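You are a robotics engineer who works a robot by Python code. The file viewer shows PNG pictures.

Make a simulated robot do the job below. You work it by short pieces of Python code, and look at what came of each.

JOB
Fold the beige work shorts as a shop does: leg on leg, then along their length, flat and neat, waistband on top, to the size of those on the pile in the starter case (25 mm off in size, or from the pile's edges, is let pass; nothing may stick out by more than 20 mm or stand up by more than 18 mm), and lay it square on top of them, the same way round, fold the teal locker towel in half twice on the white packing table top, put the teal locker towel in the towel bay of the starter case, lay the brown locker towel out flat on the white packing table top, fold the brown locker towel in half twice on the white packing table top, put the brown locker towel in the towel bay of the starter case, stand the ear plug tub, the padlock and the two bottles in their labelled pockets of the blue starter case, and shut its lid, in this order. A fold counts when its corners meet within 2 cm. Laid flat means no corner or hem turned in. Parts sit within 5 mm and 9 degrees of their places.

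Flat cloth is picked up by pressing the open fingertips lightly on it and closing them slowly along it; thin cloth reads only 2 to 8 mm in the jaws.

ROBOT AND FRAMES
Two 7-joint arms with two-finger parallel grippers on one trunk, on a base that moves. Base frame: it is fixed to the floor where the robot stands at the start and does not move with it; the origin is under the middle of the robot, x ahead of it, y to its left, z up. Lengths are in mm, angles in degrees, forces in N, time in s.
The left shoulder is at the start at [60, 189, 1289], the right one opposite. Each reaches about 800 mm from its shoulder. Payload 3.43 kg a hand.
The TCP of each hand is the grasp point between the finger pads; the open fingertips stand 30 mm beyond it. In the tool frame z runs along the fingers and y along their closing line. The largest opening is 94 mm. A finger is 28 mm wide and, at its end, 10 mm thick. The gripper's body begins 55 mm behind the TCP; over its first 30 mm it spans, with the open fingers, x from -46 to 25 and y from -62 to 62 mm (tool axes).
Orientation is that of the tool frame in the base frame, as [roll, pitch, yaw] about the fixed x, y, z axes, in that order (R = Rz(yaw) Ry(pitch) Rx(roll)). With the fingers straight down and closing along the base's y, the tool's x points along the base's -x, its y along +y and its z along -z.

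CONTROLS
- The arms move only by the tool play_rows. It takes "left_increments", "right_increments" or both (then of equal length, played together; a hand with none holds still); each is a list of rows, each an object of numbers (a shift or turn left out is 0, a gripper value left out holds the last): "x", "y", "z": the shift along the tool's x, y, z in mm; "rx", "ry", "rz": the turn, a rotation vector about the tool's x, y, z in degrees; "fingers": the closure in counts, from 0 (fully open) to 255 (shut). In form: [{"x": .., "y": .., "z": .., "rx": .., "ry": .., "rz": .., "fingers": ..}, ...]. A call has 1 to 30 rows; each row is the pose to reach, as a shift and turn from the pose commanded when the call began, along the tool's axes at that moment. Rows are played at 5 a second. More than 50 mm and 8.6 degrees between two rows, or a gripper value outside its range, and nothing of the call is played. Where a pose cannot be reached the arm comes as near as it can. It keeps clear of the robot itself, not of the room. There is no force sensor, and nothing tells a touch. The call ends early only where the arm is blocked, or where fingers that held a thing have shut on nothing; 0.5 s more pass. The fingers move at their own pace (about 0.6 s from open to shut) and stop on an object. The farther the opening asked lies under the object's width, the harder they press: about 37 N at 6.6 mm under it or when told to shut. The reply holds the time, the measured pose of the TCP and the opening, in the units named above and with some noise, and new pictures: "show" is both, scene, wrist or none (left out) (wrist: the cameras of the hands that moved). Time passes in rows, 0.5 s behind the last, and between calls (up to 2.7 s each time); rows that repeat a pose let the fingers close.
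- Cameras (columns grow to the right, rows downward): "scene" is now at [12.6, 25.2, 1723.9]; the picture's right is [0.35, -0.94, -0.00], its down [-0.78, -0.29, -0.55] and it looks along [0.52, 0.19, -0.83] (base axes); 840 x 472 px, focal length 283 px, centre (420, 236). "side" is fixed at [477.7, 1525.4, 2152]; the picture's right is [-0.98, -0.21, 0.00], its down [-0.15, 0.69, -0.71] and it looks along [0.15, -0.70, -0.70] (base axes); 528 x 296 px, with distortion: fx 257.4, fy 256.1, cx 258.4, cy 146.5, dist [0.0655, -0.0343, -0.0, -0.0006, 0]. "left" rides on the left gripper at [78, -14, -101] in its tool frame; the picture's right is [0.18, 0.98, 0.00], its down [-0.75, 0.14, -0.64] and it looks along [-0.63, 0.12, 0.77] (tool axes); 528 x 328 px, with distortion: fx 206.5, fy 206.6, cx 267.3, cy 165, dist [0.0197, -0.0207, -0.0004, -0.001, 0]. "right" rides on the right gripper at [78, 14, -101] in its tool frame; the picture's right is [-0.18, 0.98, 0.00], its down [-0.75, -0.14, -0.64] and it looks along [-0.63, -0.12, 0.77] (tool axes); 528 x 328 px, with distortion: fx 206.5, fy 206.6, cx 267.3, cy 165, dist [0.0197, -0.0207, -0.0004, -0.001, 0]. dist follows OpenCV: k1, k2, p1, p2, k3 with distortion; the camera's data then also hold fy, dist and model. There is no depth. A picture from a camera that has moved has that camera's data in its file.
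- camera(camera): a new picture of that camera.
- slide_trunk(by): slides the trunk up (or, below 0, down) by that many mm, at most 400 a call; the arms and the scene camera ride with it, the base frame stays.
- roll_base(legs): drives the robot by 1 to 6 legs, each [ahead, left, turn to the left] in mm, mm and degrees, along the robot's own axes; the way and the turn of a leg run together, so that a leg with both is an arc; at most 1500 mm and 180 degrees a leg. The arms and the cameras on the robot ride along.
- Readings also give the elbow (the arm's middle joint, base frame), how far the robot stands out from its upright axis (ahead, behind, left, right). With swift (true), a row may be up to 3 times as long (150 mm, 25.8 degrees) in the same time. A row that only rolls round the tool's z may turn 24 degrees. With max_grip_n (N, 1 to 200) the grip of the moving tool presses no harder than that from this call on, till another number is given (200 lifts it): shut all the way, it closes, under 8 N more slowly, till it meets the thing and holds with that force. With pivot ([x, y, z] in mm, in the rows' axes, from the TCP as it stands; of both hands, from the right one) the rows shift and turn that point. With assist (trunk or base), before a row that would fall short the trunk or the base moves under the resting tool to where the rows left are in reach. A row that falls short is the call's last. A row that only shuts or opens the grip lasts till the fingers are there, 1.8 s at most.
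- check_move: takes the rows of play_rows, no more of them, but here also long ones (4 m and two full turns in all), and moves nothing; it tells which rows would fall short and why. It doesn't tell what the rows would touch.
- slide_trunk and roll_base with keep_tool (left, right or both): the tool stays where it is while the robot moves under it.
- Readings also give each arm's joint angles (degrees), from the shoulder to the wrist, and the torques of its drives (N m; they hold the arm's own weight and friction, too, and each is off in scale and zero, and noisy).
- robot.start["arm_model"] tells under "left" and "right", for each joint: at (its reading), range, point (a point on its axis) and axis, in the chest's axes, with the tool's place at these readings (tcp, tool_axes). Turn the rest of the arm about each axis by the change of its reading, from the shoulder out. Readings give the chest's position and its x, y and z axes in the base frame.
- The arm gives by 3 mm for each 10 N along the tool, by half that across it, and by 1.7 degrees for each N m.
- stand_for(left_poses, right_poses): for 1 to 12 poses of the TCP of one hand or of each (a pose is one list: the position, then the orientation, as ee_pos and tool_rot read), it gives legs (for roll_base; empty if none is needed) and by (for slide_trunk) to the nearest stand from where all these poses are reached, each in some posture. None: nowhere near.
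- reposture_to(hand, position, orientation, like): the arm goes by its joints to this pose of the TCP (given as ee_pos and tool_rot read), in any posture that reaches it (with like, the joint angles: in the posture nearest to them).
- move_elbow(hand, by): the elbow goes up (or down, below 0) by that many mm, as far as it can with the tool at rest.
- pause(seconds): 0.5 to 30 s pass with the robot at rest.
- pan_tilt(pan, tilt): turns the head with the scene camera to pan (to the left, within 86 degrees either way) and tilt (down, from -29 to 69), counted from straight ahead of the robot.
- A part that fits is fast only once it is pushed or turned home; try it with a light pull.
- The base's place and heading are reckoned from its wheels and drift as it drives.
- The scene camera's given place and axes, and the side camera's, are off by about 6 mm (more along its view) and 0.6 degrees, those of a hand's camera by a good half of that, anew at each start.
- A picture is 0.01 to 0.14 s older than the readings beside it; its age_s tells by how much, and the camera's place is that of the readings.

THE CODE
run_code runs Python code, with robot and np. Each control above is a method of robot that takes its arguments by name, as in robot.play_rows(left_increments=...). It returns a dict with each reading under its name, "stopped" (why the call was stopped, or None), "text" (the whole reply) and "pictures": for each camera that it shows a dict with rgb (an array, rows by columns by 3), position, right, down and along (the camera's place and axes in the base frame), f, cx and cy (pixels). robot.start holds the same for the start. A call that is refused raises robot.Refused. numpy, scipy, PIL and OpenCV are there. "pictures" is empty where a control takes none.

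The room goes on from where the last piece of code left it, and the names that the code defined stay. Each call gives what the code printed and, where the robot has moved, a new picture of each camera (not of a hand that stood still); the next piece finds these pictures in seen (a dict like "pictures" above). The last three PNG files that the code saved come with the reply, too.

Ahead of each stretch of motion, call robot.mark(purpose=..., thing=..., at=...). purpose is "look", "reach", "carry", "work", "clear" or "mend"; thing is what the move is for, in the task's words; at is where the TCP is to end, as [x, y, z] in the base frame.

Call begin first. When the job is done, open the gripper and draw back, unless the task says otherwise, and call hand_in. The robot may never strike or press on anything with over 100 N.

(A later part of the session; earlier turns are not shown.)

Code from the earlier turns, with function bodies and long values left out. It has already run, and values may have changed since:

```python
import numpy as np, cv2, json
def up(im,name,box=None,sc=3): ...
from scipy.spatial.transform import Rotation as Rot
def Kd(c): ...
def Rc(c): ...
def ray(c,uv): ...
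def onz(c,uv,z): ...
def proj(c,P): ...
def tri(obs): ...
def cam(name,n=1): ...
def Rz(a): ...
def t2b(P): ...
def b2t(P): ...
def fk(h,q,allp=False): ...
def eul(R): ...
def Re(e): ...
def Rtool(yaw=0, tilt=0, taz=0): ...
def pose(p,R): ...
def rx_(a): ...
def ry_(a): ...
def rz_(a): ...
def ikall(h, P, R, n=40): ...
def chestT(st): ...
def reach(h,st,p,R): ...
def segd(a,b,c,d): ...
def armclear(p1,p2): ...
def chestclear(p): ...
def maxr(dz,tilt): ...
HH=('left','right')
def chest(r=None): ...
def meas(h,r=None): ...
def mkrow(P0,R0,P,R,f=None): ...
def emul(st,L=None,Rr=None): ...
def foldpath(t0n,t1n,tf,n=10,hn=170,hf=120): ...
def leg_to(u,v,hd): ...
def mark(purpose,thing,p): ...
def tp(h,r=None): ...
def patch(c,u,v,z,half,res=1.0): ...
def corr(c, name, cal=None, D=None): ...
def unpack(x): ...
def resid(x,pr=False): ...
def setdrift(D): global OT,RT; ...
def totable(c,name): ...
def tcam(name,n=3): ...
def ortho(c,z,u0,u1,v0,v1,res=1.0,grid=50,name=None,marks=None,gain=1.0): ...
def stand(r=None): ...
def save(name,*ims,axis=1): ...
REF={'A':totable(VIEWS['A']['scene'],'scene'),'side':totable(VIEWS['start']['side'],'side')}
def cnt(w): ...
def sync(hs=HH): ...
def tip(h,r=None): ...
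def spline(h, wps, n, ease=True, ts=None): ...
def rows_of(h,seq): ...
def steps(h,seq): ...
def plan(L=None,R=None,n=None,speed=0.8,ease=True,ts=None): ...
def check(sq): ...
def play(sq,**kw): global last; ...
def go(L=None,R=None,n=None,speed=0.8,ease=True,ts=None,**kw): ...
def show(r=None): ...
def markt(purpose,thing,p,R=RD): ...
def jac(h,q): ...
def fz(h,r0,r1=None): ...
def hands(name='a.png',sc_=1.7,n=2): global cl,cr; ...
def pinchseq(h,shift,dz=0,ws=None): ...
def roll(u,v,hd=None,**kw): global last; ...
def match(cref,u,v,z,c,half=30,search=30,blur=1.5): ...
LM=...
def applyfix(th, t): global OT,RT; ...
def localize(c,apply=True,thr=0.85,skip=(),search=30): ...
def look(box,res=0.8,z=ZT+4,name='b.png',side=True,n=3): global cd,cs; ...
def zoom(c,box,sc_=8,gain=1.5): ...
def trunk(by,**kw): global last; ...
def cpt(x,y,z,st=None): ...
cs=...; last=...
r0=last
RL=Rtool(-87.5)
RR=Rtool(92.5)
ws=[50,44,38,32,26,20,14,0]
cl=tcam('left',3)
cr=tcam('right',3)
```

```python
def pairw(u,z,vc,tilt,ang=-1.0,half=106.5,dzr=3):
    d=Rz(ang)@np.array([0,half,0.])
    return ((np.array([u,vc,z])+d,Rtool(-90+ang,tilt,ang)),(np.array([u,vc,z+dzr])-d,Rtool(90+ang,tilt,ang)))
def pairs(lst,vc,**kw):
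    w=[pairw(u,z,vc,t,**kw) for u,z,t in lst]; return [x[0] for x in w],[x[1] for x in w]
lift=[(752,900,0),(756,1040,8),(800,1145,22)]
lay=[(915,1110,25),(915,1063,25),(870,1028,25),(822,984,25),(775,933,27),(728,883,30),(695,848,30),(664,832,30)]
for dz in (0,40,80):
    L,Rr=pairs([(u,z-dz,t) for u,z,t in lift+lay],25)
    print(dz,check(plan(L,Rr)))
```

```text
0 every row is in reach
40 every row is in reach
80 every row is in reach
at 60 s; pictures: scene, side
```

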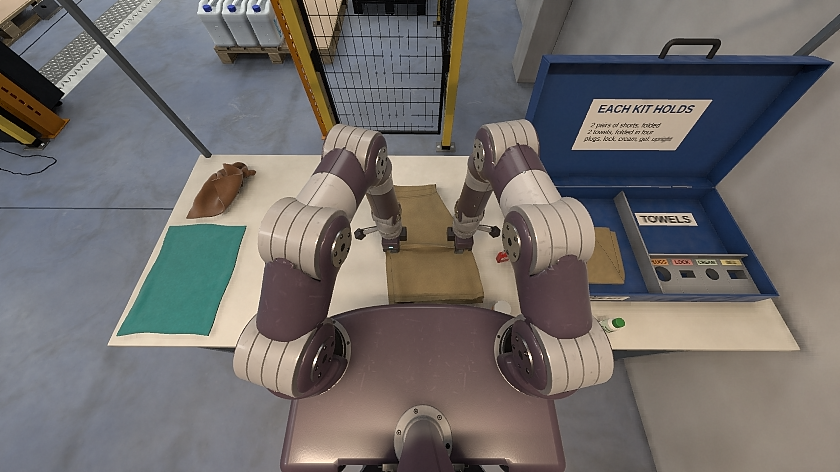

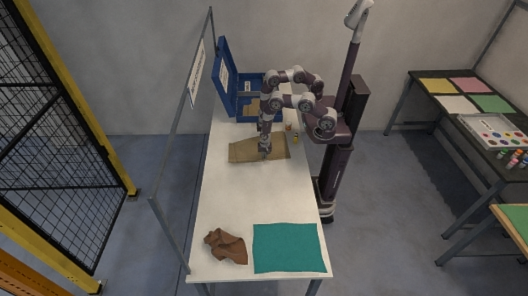

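```python
markt('work','beige work shorts',[800,130,1145])
L=[([748,128,860],)]; Rr=[([755,-85,863],)]
l2,r2=pairs([(756,1020,6),(800,1145,22)],22)
go(L+l2,Rr+r2,n=16); show()
cl=tcam('left',3);cr=tcam('right',3);cd=tcam('side',6);cs=tcam('scene',3)
save('a.png',zoom(cl,(100,0,450,230),2.6),zoom(cr,(80,0,430,230),2.6))
save('b.png',zoom(cd,(200,50,330,190),6,1.3),zoom(cs,(330,110,510,300),4.4,1.1))
```

```text
t 63.9 stop None stand [ 342.9   31.6    1.  1228.6]
  left tip [ 800.9  127.1 1145.6] err [-1.  -1.3  0.6] z [0.37, -0.01, -0.93] w 8.2 q [-17.0, 5.2, 14.7, 113.2, -12.8, 26.0, -64.3] tq [-0.11, -7.98, -11.23, -4.56, -0.14, -0.25, -0.09]
  right tip [ 797.2  -85.4 1147.4] err [-1.  -0.9 -0.6] z [0.37, -0.0, -0.93] w 9.5 q [-13.0, 5.3, 10.8, 118.2, -12.9, 24.9, -64.6] tq [-0.29, -8.3, -6.55, -5.23, -0.3, -0.27, 0.03]
at 66 s; pictures: scene, right, left, side, a.png, b.png
```

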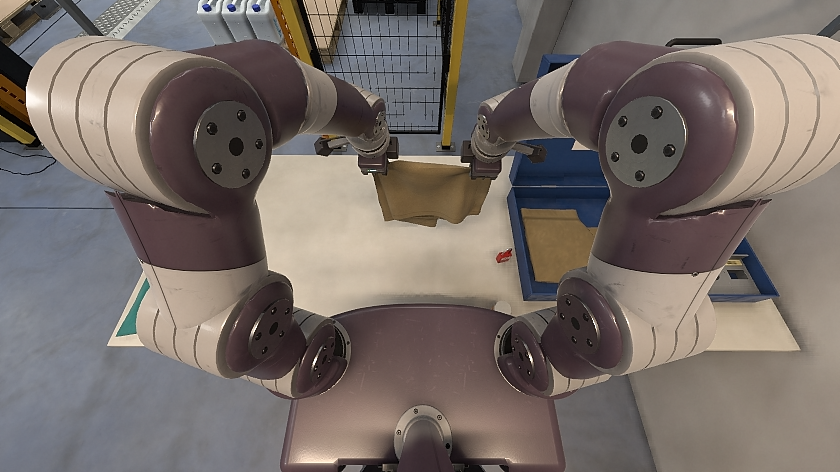

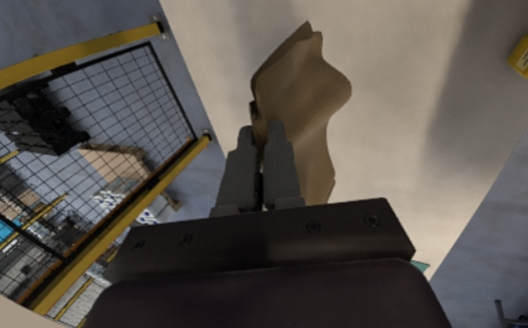

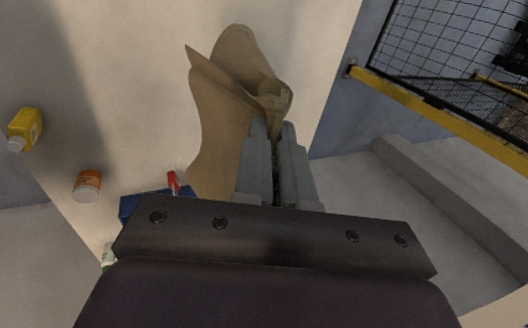

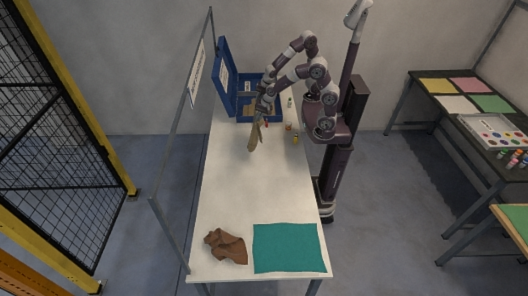

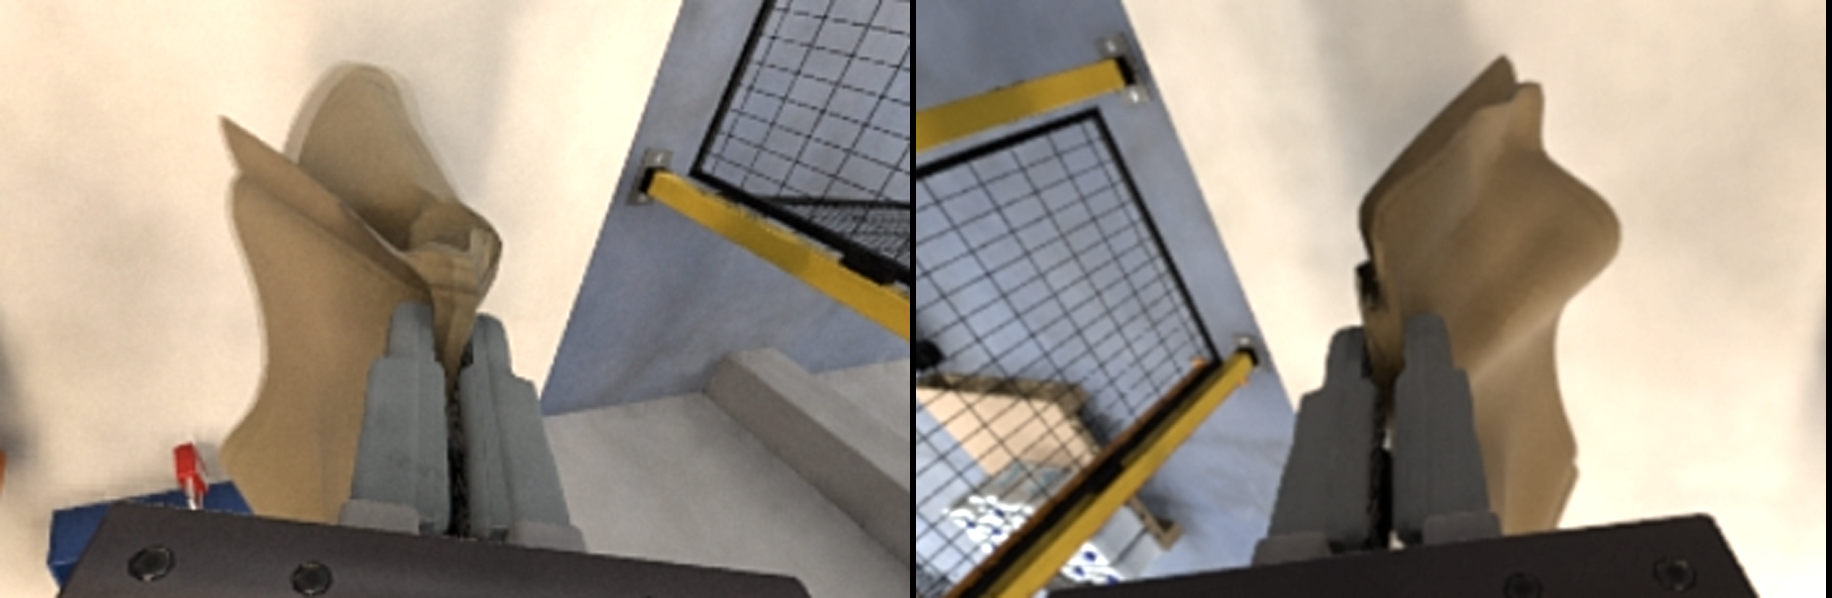

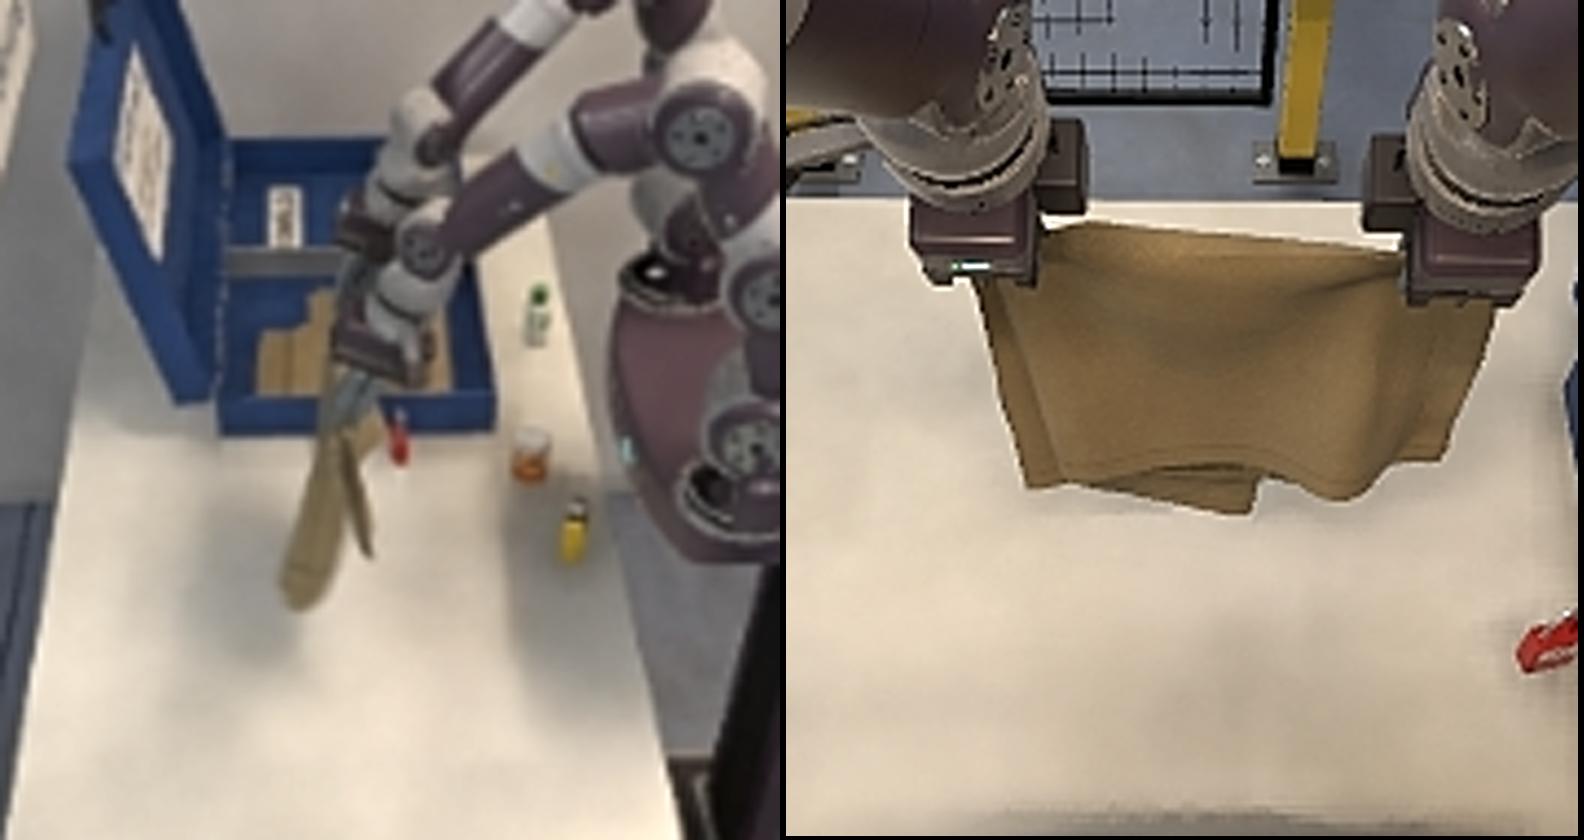

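```python
cl=tcam('left',2);cr=tcam('right',2);cd=tcam('side',4);cs=tcam('scene',2)
print('hem inner-left',tri([(cl,(185.4,44.6)),(cs,(384.8,220.9)),(cd,(262,142.8))]))
print('hem outer-left',tri([(cl,(190,68)),(cs,(393,218))]))
print('hem right',tri([(cr,(320,33)),(cs,(479.8,214.5))]))
print('pleat',tri([(cr,(350,90)),(cs,(457,223))]))
print('waist left',tri([(cl,(238,24)),(cd,(249.5,151))]))
print('waist right',onz(cs,(435.5,227),895),onz(cs,(400,222.5),895))
print('padlock top',tri([(REF['start'],(509.5,210.5)),(REF['side'],(266.5,116.5))]))
print('case FL top',tri([(REF['A'],(547.5,365)),(REF['start'],(525,243.6)),(REF['C'],(529,294.5))]))
print('hinge L',tri([(REF['A'],(584,238)),(REF['start'],(517,168.5)),(REF['C'],(513.5,186.5))]))
print('lid top L',tri([(REF['A'],(696,99)),(REF['start'],(543.5,63.5)),(REF['C'],(543.5,56))]))
save('a.png',zoom(cl,(150,0,350,230),4.4),zoom(cr,(190,0,390,230),4.4))
```

```text
hem inner-left (array([765.2, 136.2, 957.7]), [array([-0.9, -1.7]), array([ 0.5, -0.2]), array([-0. , -0.1])])
hem outer-left (array([767.3, 112.4, 971.3]), [array([-0.7, -0.9]), array([ 0.3, -0.3])])
hem right (array([ 782.3, -121.6,  982.1]), [array([ 5.9, -8.2]), array([-2.4, -2.4])])
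pleat (array([746.9, -56.8, 993.5]), [array([ 5.5, -5.3]), array([-1.9, -2.3])])
waist left (array([849.5, 154.9, 898.7]), [array([0.2, 0.1]), array([0.1, 0. ])])
waist right [782.   -9.5 895. ] [796.4  99.8 895. ]
padlock top (array([ 714.5, -229. ,  888.7]), [array([ 0.7, -0.8]), array([0.3, 0.4])])
case FL top (array([ 587.6, -280.4,  861.7]), [array([-2.3, -0.6]), array([-0.3,  0.3]), array([ 2.2, -0.7])])
hinge L (array([ 952.6, -275.1,  876.2]), [array([-0.2, -0.2]), array([ 0.6, -0.2]), array([-0.5,  0.3])])
lid top L (array([1109.6, -276.2, 1217.7]), [array([-0.1, -0.2]), array([-0.2,  0.2]), array([ 0.4, -0.2])])
at 66 s; pictures: a.png
```

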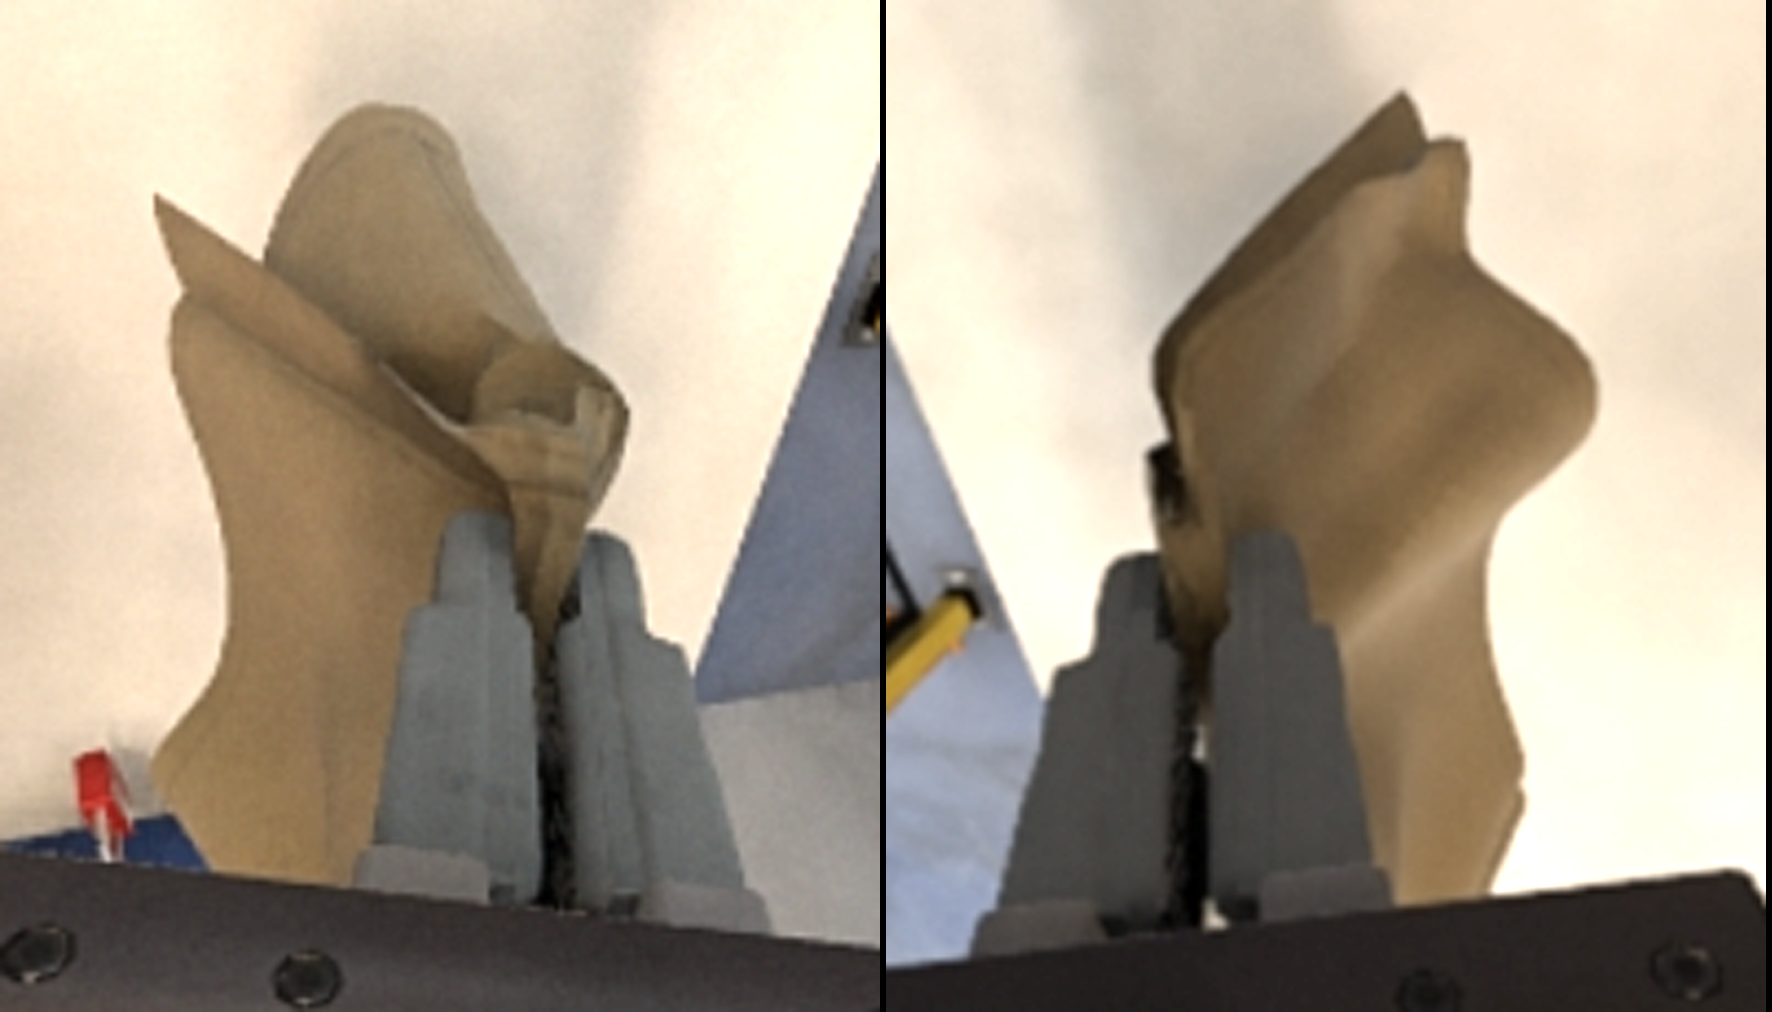

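```python
def Ry(a): return Rot.from_euler('y',a,degrees=True).as_matrix()
ROLL=[-1.5,-7.]
def pairw(u,z,vc,tilt,ang=-1.0,half=108.5,dzr=3,k=1.0):
    d=Rz(ang)@np.array([0,half,0.])
    # a roll about the closing line turns the fingers toward the tool's +x (outward)
    return ((np.array([u,vc,z])+d,Rtool(-90+ang,tilt,ang)@Ry(-ROLL[0]*k)),(np.array([u,vc,z+dzr])-d,Rtool(90+ang,tilt,ang)@Ry(-ROLL[1]*k)))
L,Rr=pairs([(835,1158,22)],20); print(L[0][1][:,2].round(2).tolist(),Rr[0][1][:,2].round(2).tolist())
markt('carry','beige work shorts',[664,-346,832])
go(L,Rr,n=4)
st=stand(); roll(st[0]+8,st[1]-474,0.); show()
cs=localize(tcam('scene',3)); show()
cl=tcam('left',2);cr=tcam('right',2);cd=tcam('side',4)
save('a.png',zoom(cl,(130,0,370,230),3.7),zoom(cr,(170,0,410,230),3.7))
save('b.png',zoom(cd,(200,20,330,160),6,1.3),zoom(cs,(330,110,510,300),4.4,1.1))
```

```text
[0.37, 0.02, -0.93] [0.37, -0.13, -0.92]
t 70.5 stop None stand [ 349.4 -444.9   -0.4 1228.4]
  left tip [ 843.5 -360.5 1158.7] err [0. 0. 0.] z [0.37, 0.01, -0.93] w 8.2 q [-16.6, 10.8, 12.2, 105.2, -13.2, 31.5, -64.9] tq [1.69, -10.32, -11.18, -4.25, -0.64, -0.07, 0.09]
  right tip [ 835.3 -575.4 1160.7] err [0. 0. 0.] z [0.37, -0.13, -0.92] w 9.5 q [-15.7, 11.2, 9.1, 108.6, -23.9, 34.1, -53.2] tq [0.53, -9.77, -6.49, -5.29, -0.69, 0.22, -0.01]
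fix deg 0.12 [0.1 2.7] [('towL 0.93', [-0.3, 0.4]), ('towR 0.98', [-0.8, -0.0]), ('tabBL 0.94', [-4.5, -0.9]), ('caseFL 0.87', [18.3, 13.8]), ('tealFR 0.99', [0.3, -0.8]), ('tealFL 0.97', [0.1, -0.1]), ('tealNR 0.98', [0.1, -0.1]), ('pileNR 0.96', [-0.5, -3.3]), ('pileNL 0.89', [1.3, 2.1])]
t 70.5 stop None stand [ 349.5 -442.3   -0.3 1228.4]
  left tip [ 843.4 -356.8 1158.7] err [-0. -0.  0.] z [0.37, 0.01, -0.93] w 8.2 q [-16.6, 10.8, 12.2, 105.2, -13.2, 31.5, -64.9] tq [1.69, -10.32, -11.18, -4.25, -0.64, -0.07, 0.09]
  right tip [ 835.7 -571.7 1160.7] err [0. 0. 0.] z [0.37, -0.13, -0.92] w 9.5 q [-15.7, 11.2, 9.1, 108.6, -23.9, 34.1, -53.2] tq [0.53, -9.77, -6.49, -5.29, -0.69, 0.22, -0.01]
at 72 s; pictures: scene, right, left, side, a.png, b.png
```

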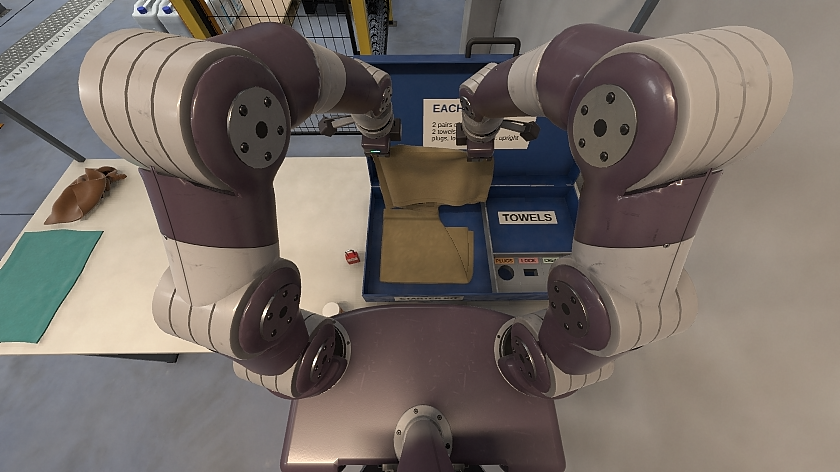

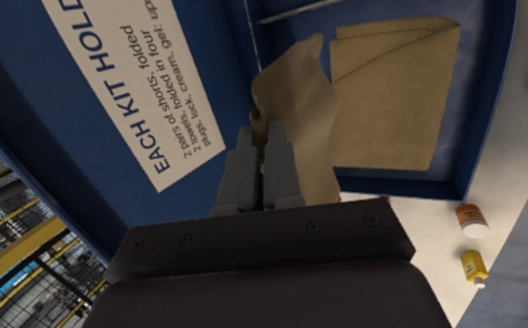

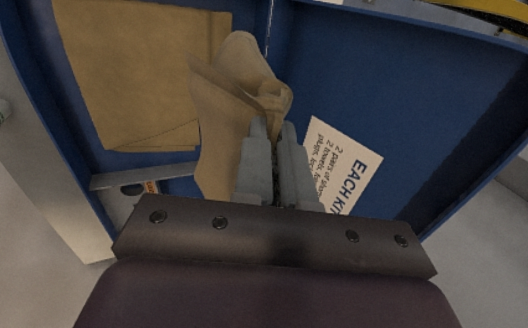

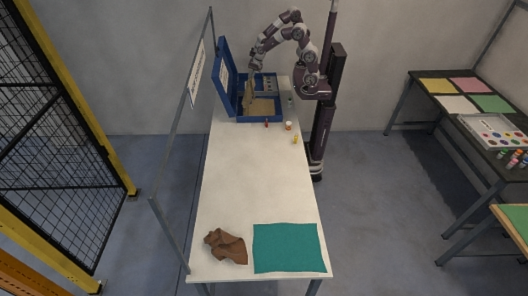

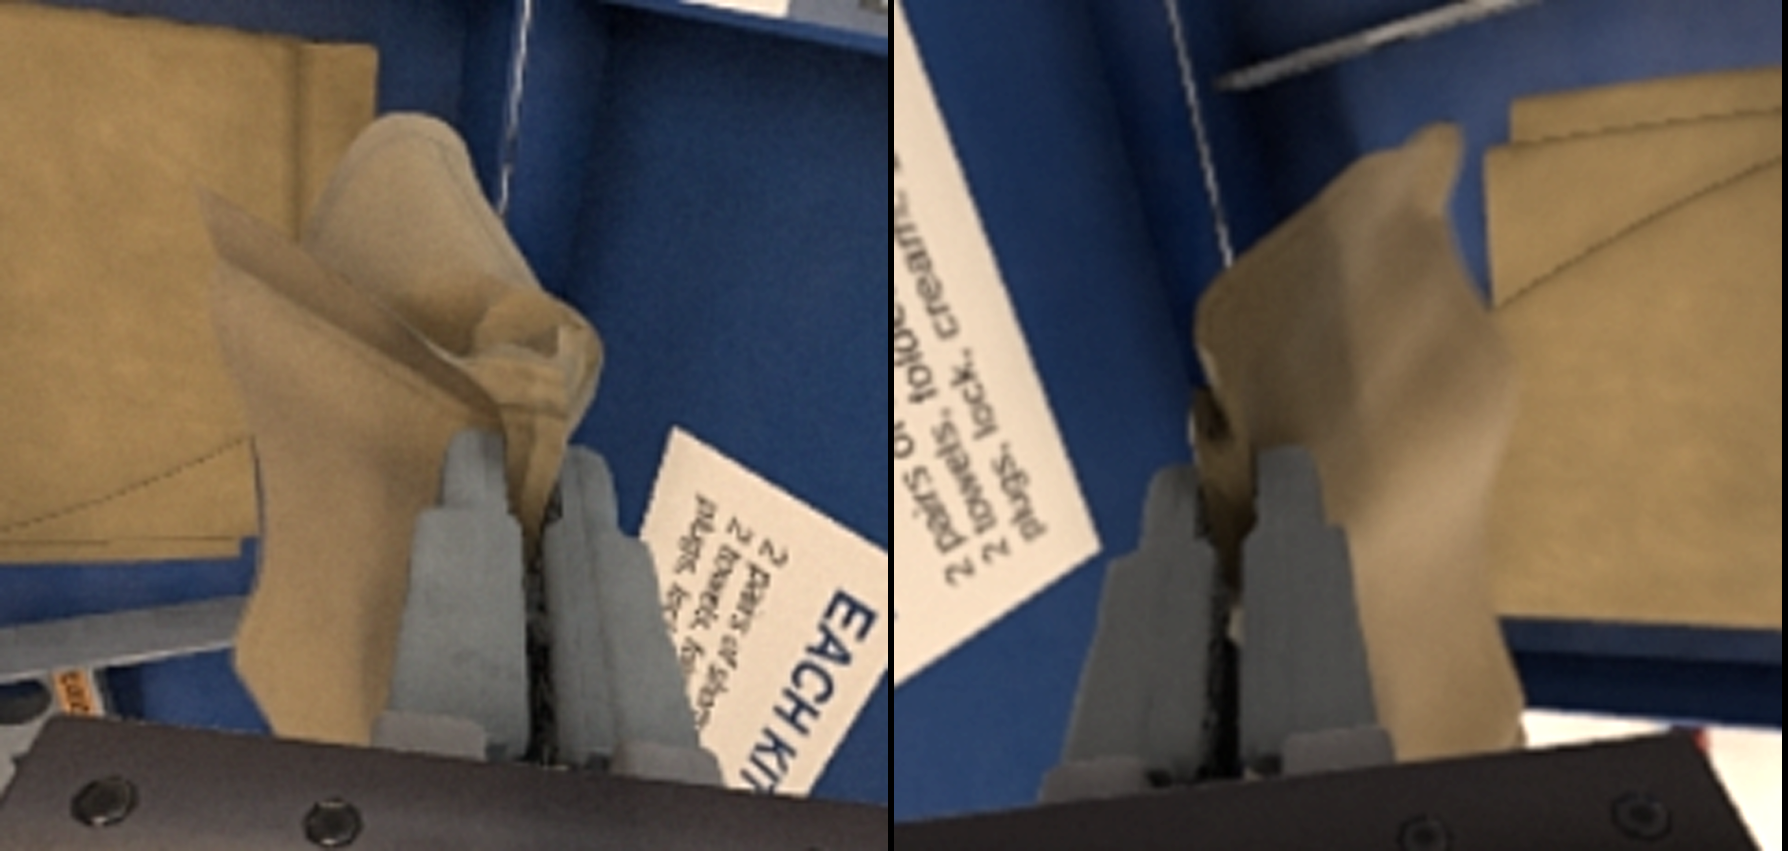

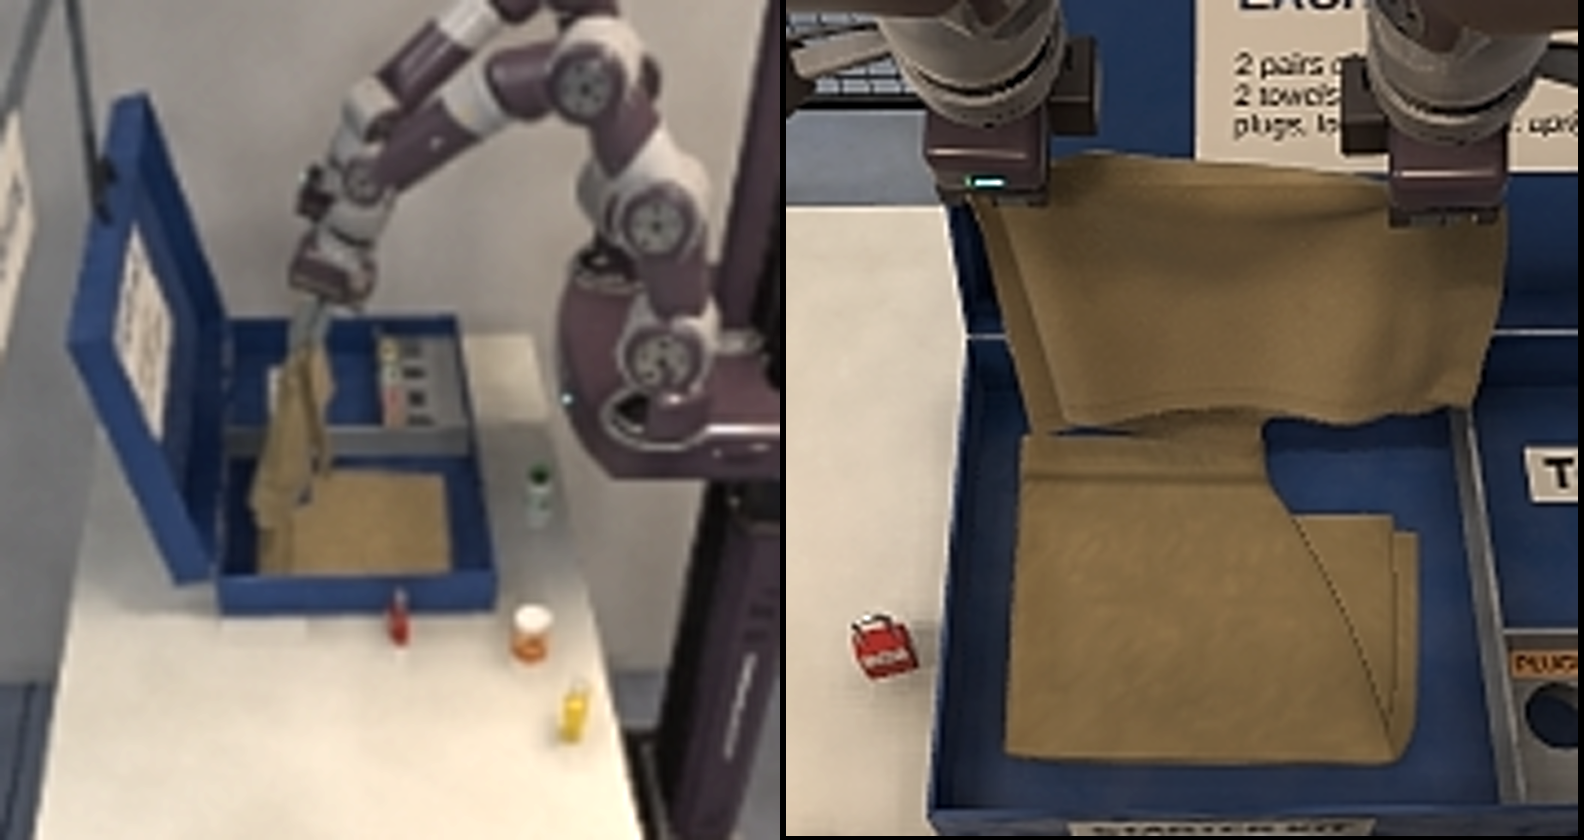

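```python
LM.pop('caseFL',None)
REF['D']=cs
def pr2(lst,vc=-454.):
    L=[];Rr=[]
    for uL,uR,z,t in lst:
        ang=np.degrees(np.arcsin((uR-uL)/217.)); a,b=pairw((uL+uR)/2,z,vc,t,ang); L.append(a);Rr.append(b)
    return L,Rr
markt('carry','beige work shorts',[666,-346,833])
L,Rr=pr2([(897,945,1095,22),(898,948,1058,22),(880,912,1042,22),(866,878,1014,24),(858,862,996,25)])
go(L,Rr,n=14,ease=False,ts=[0.36,0.54,0.7,0.87,1]); show()
def views(bl=(130,0,370,230),br=(170,0,410,230),bd=(200,30,330,160),bs=(330,130,510,320)):
    global cl,cr,cd,cs
    cl=tcam('left',2);cr=tcam('right',2);cd=tcam('side',4);cs=tcam('scene',2)
    save('a.png',zoom(cl,bl,3.7),zoom(cr,br,3.7))
    save('b.png',zoom(cd,bd,6,1.3),zoom(cs,bs,4.4,1.1))
views()
```

```text
t 75.8 stop None stand [ 349.4 -442.2   -0.3 1228.5]
  left tip [ 858.4 -345.9  995.7] err [ 0.4 -0.4 -0.3] z [0.42, 0.03, -0.91] w 7.8 q [-15.7, 16.1, 44.2, 90.8, -59.0, 10.0, -15.8] tq [1.2, -10.49, -12.2, -2.37, -0.1, 0.45, -0.07]
  right tip [ 861.5 -561.   998.8] err [-0.5  1.4 -0.2] z [0.43, -0.12, -0.9] w 9.5 q [-16.0, 16.2, 44.7, 89.3, -63.1, 14.7, -14.3] tq [0.65, -11.16, -7.78, -3.8, -0.25, 0.88, 0.05]
at 76 s; pictures: scene, right, left, side, a.png, b.png
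```

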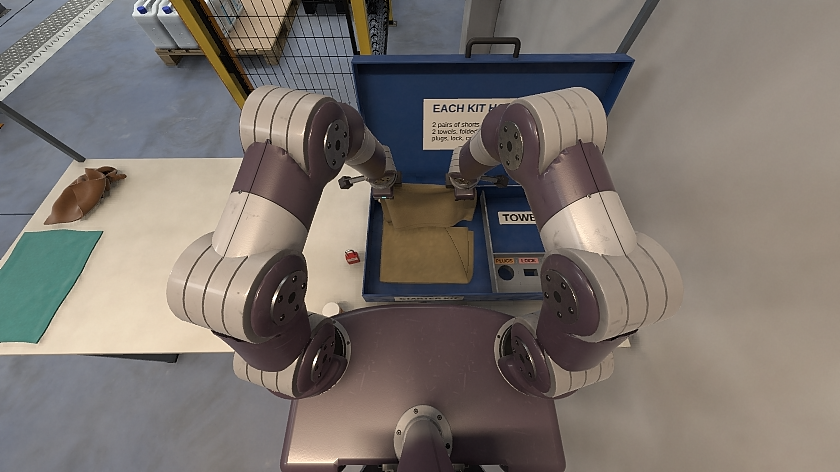

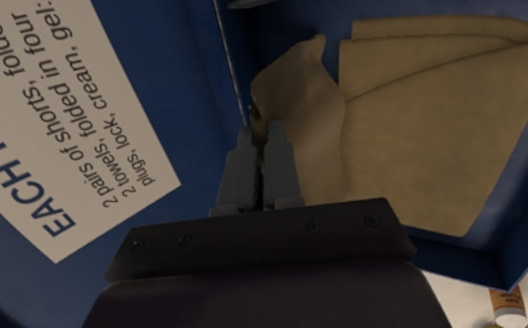

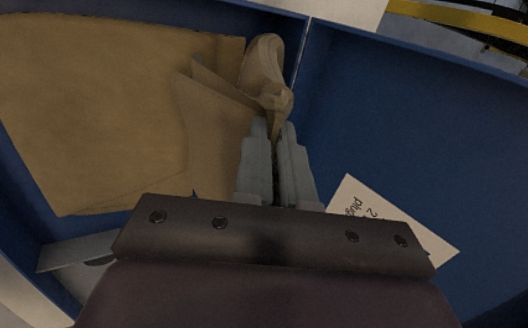

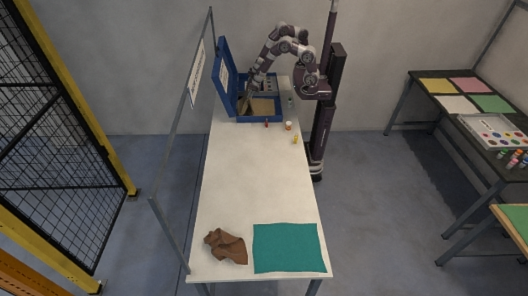

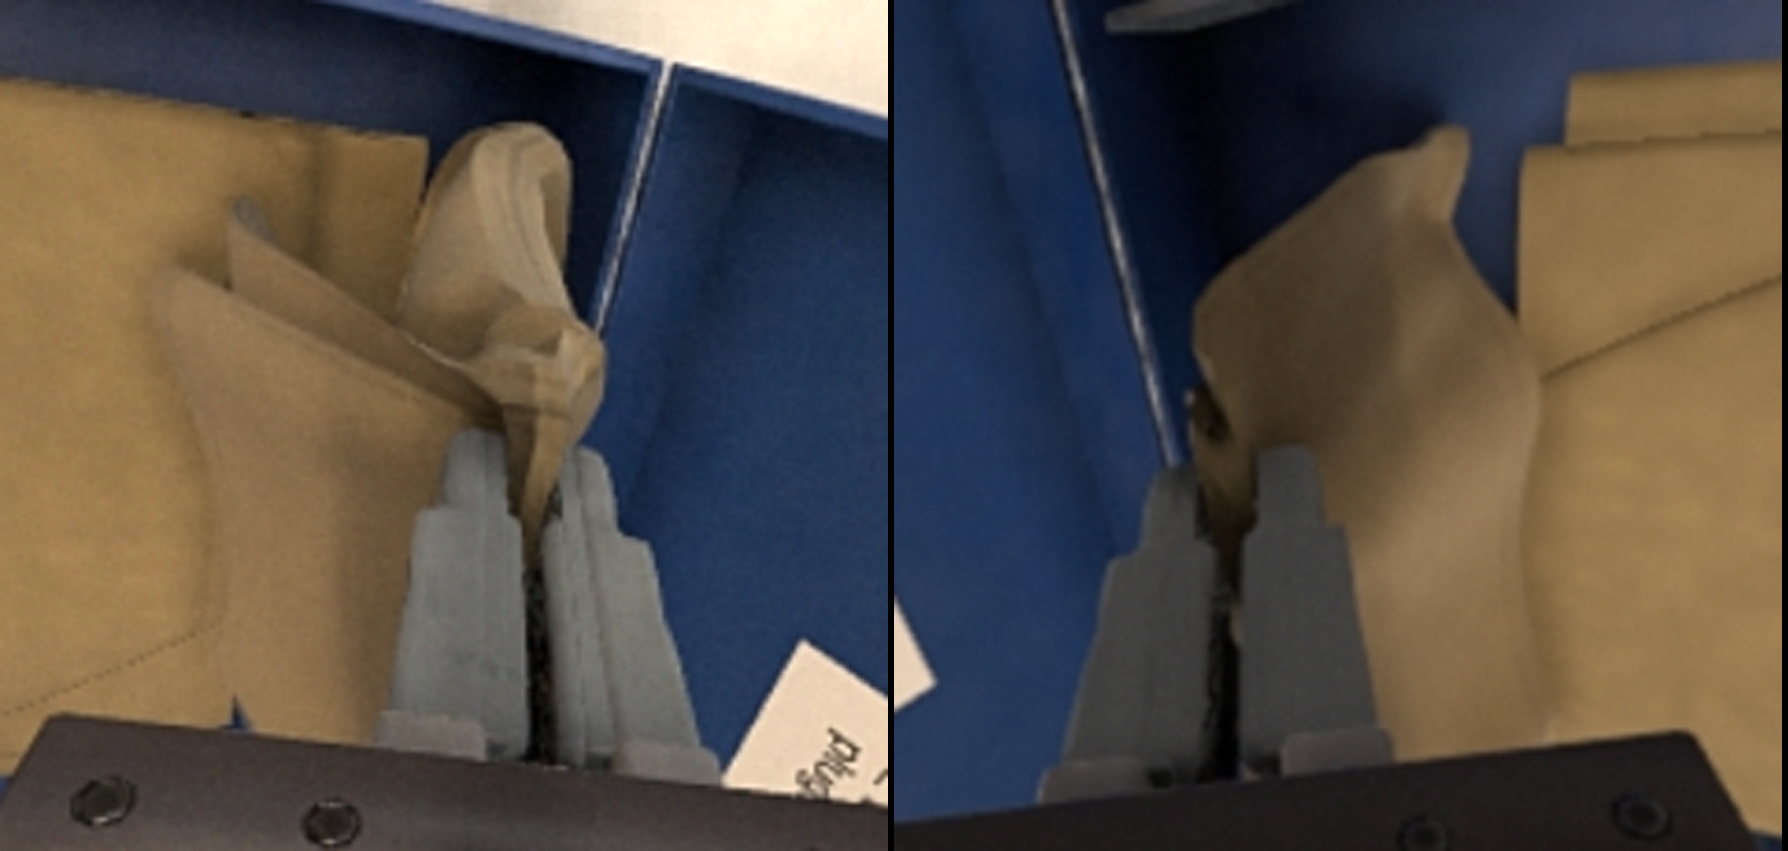

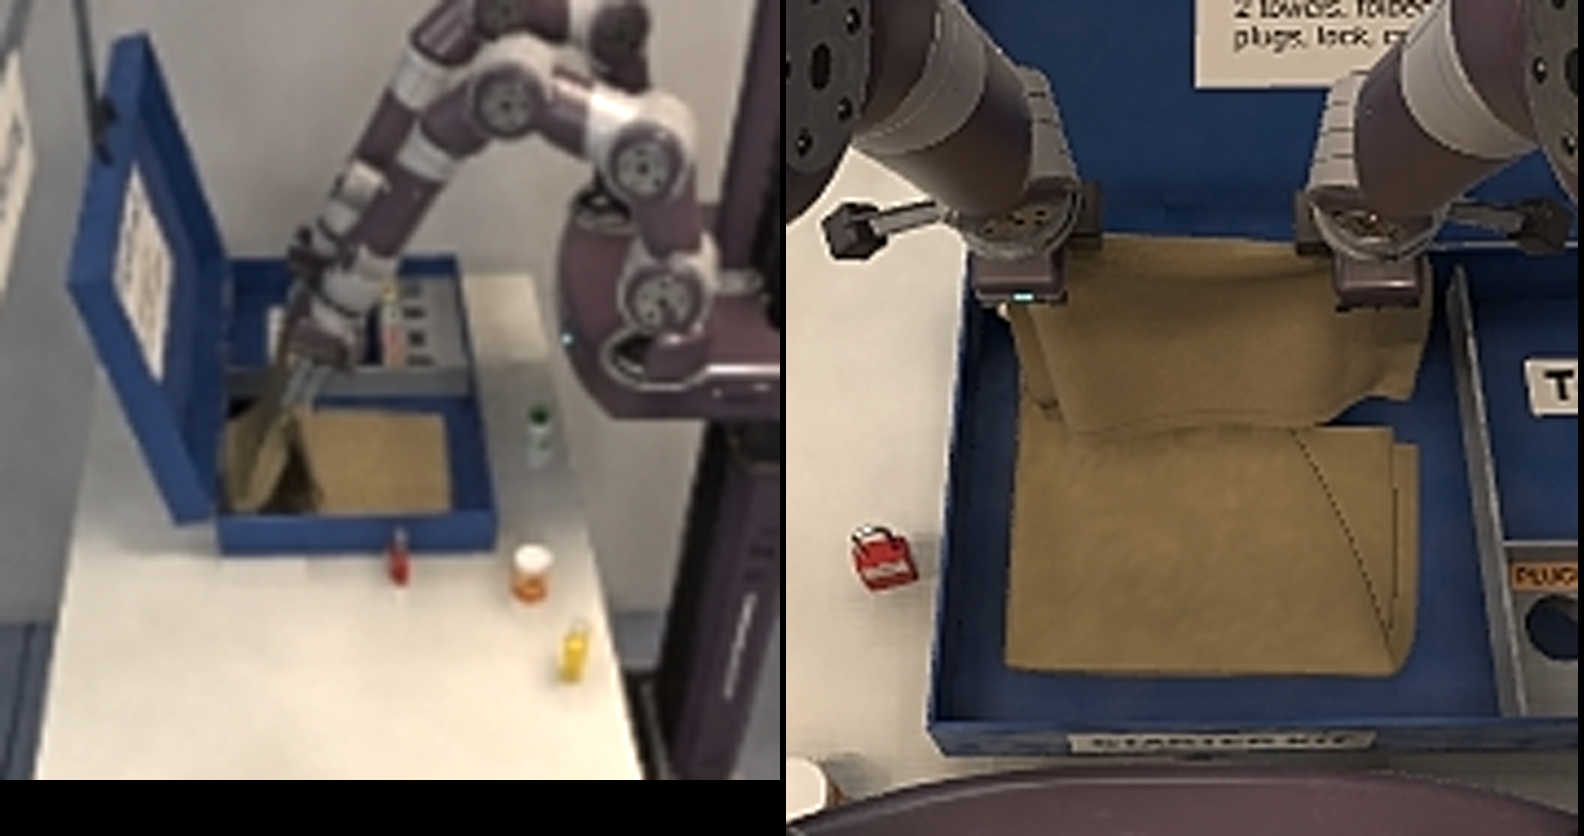

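```python
cl=tcam('left',8);cd=tcam('side',12)
save('a.png',zoom(cl,(170,10,330,160),6.5,2.2),zoom(cd,(228,85,275,125),18,1.8))
ortho(cl,806,780,1000,-460,-260,0.3,20,'b.png',gain=2.0)
```

```text
at 76 s; pictures: a.png, b.png
```

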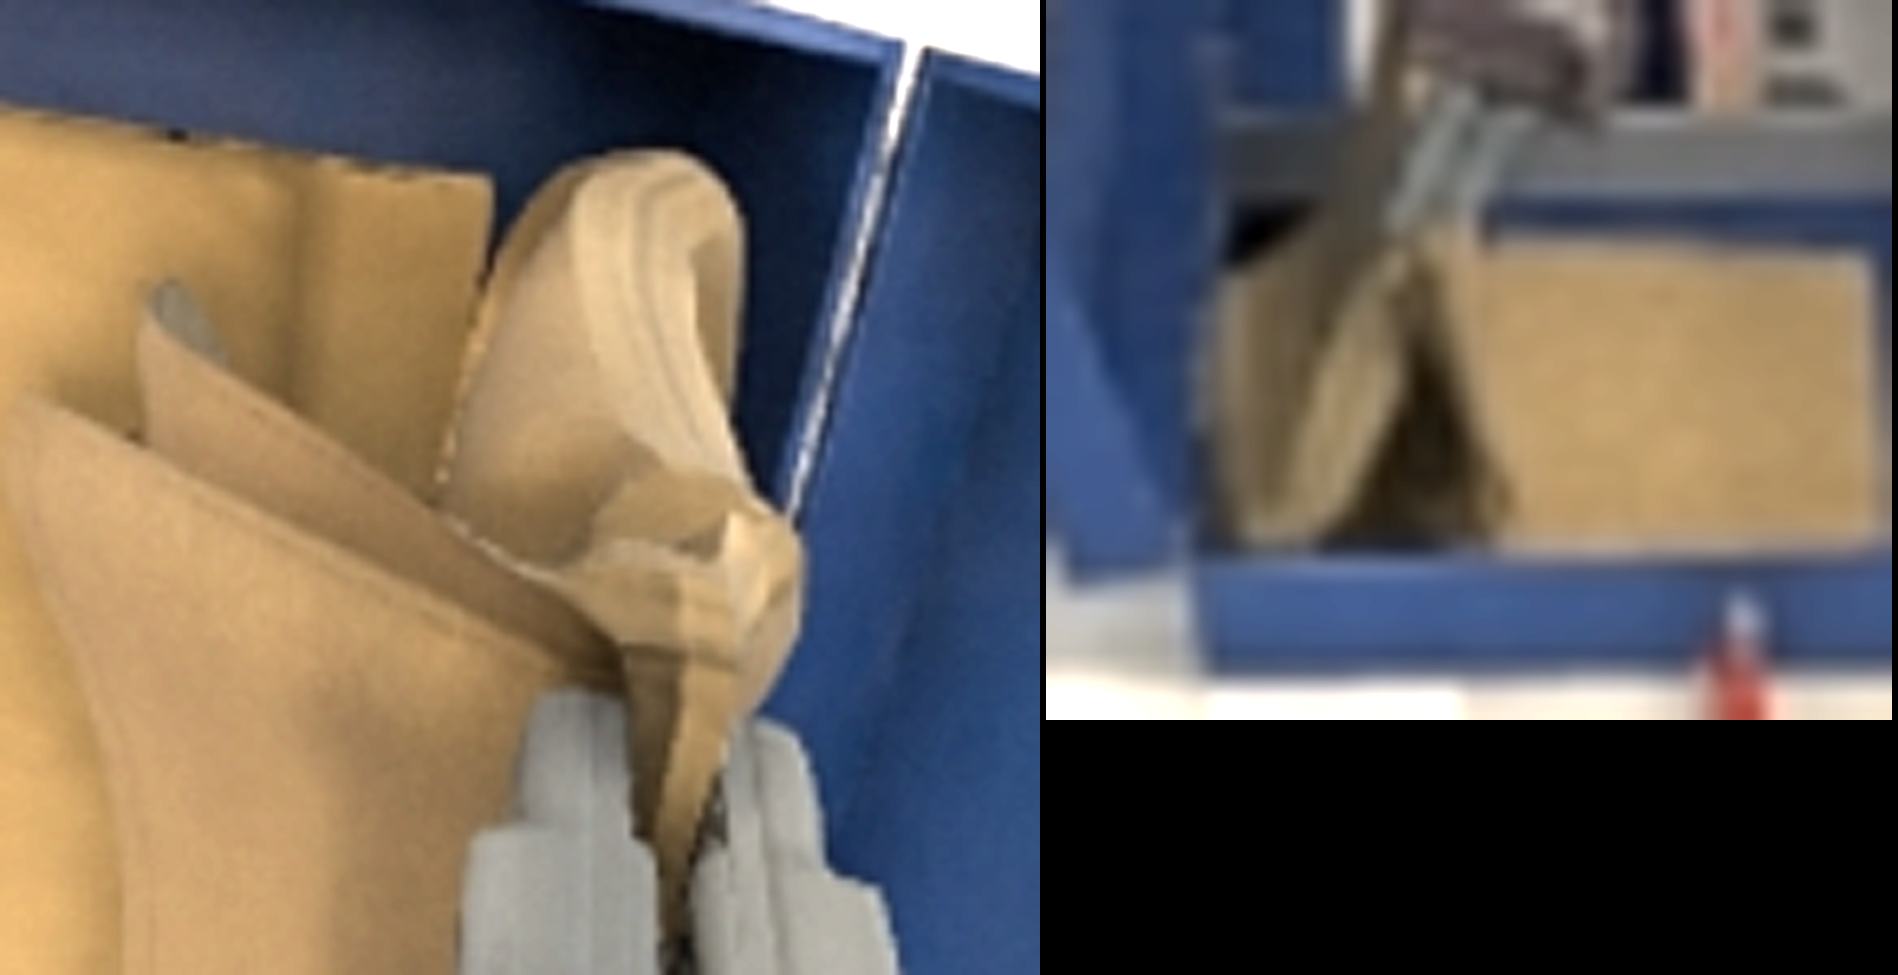

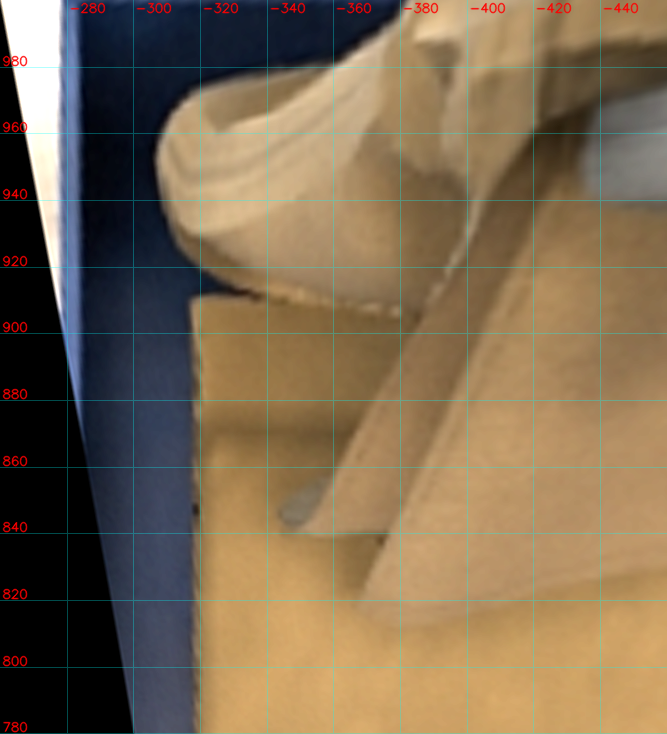

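```python
L,Rr=pr2([(822,822,984,26),(782,779,958,27),(748,744,924,28),(715,711,884,30),(690,686,854,30),(672,668,838,30)])
go(L,Rr,n=16,ease=False); show()
views(bl=(100,0,420,230),br=(110,0,430,230))
save('a.png',zoom(cl,(100,0,450,230),2.6,1.8),zoom(cr,(80,0,430,230),2.6,1.8))
ortho(cs,822,570,980,-700,-260,0.5,20,'c.png')
```

```text
t 80.1 stop None stand [ 349.5 -442.3   -0.3 1225.6]
  left tip [ 672.4 -345.4  839. ] err [0.4 0.1 1. ] z [0.5, 0.02, -0.86] w 7.8 q [-33.7, 12.1, 89.7, 87.6, -151.3, 38.3, 96.5] tq [0.18, -6.93, -6.16, 0.84, 0.18, 0.28, 0.01]
  right tip [ 668.4 -561.7  841. ] err [0.4 0.8 0. ] z [0.49, -0.13, -0.86] w 9.5 q [-35.5, 9.1, 92.7, 85.4, -138.1, 35.8, 87.5] tq [-0.28, -6.91, -4.25, -0.21, 0.1, 0.45, 0.01]
at 80 s; pictures: scene, right, left, side, b.png, a.png, c.png
```

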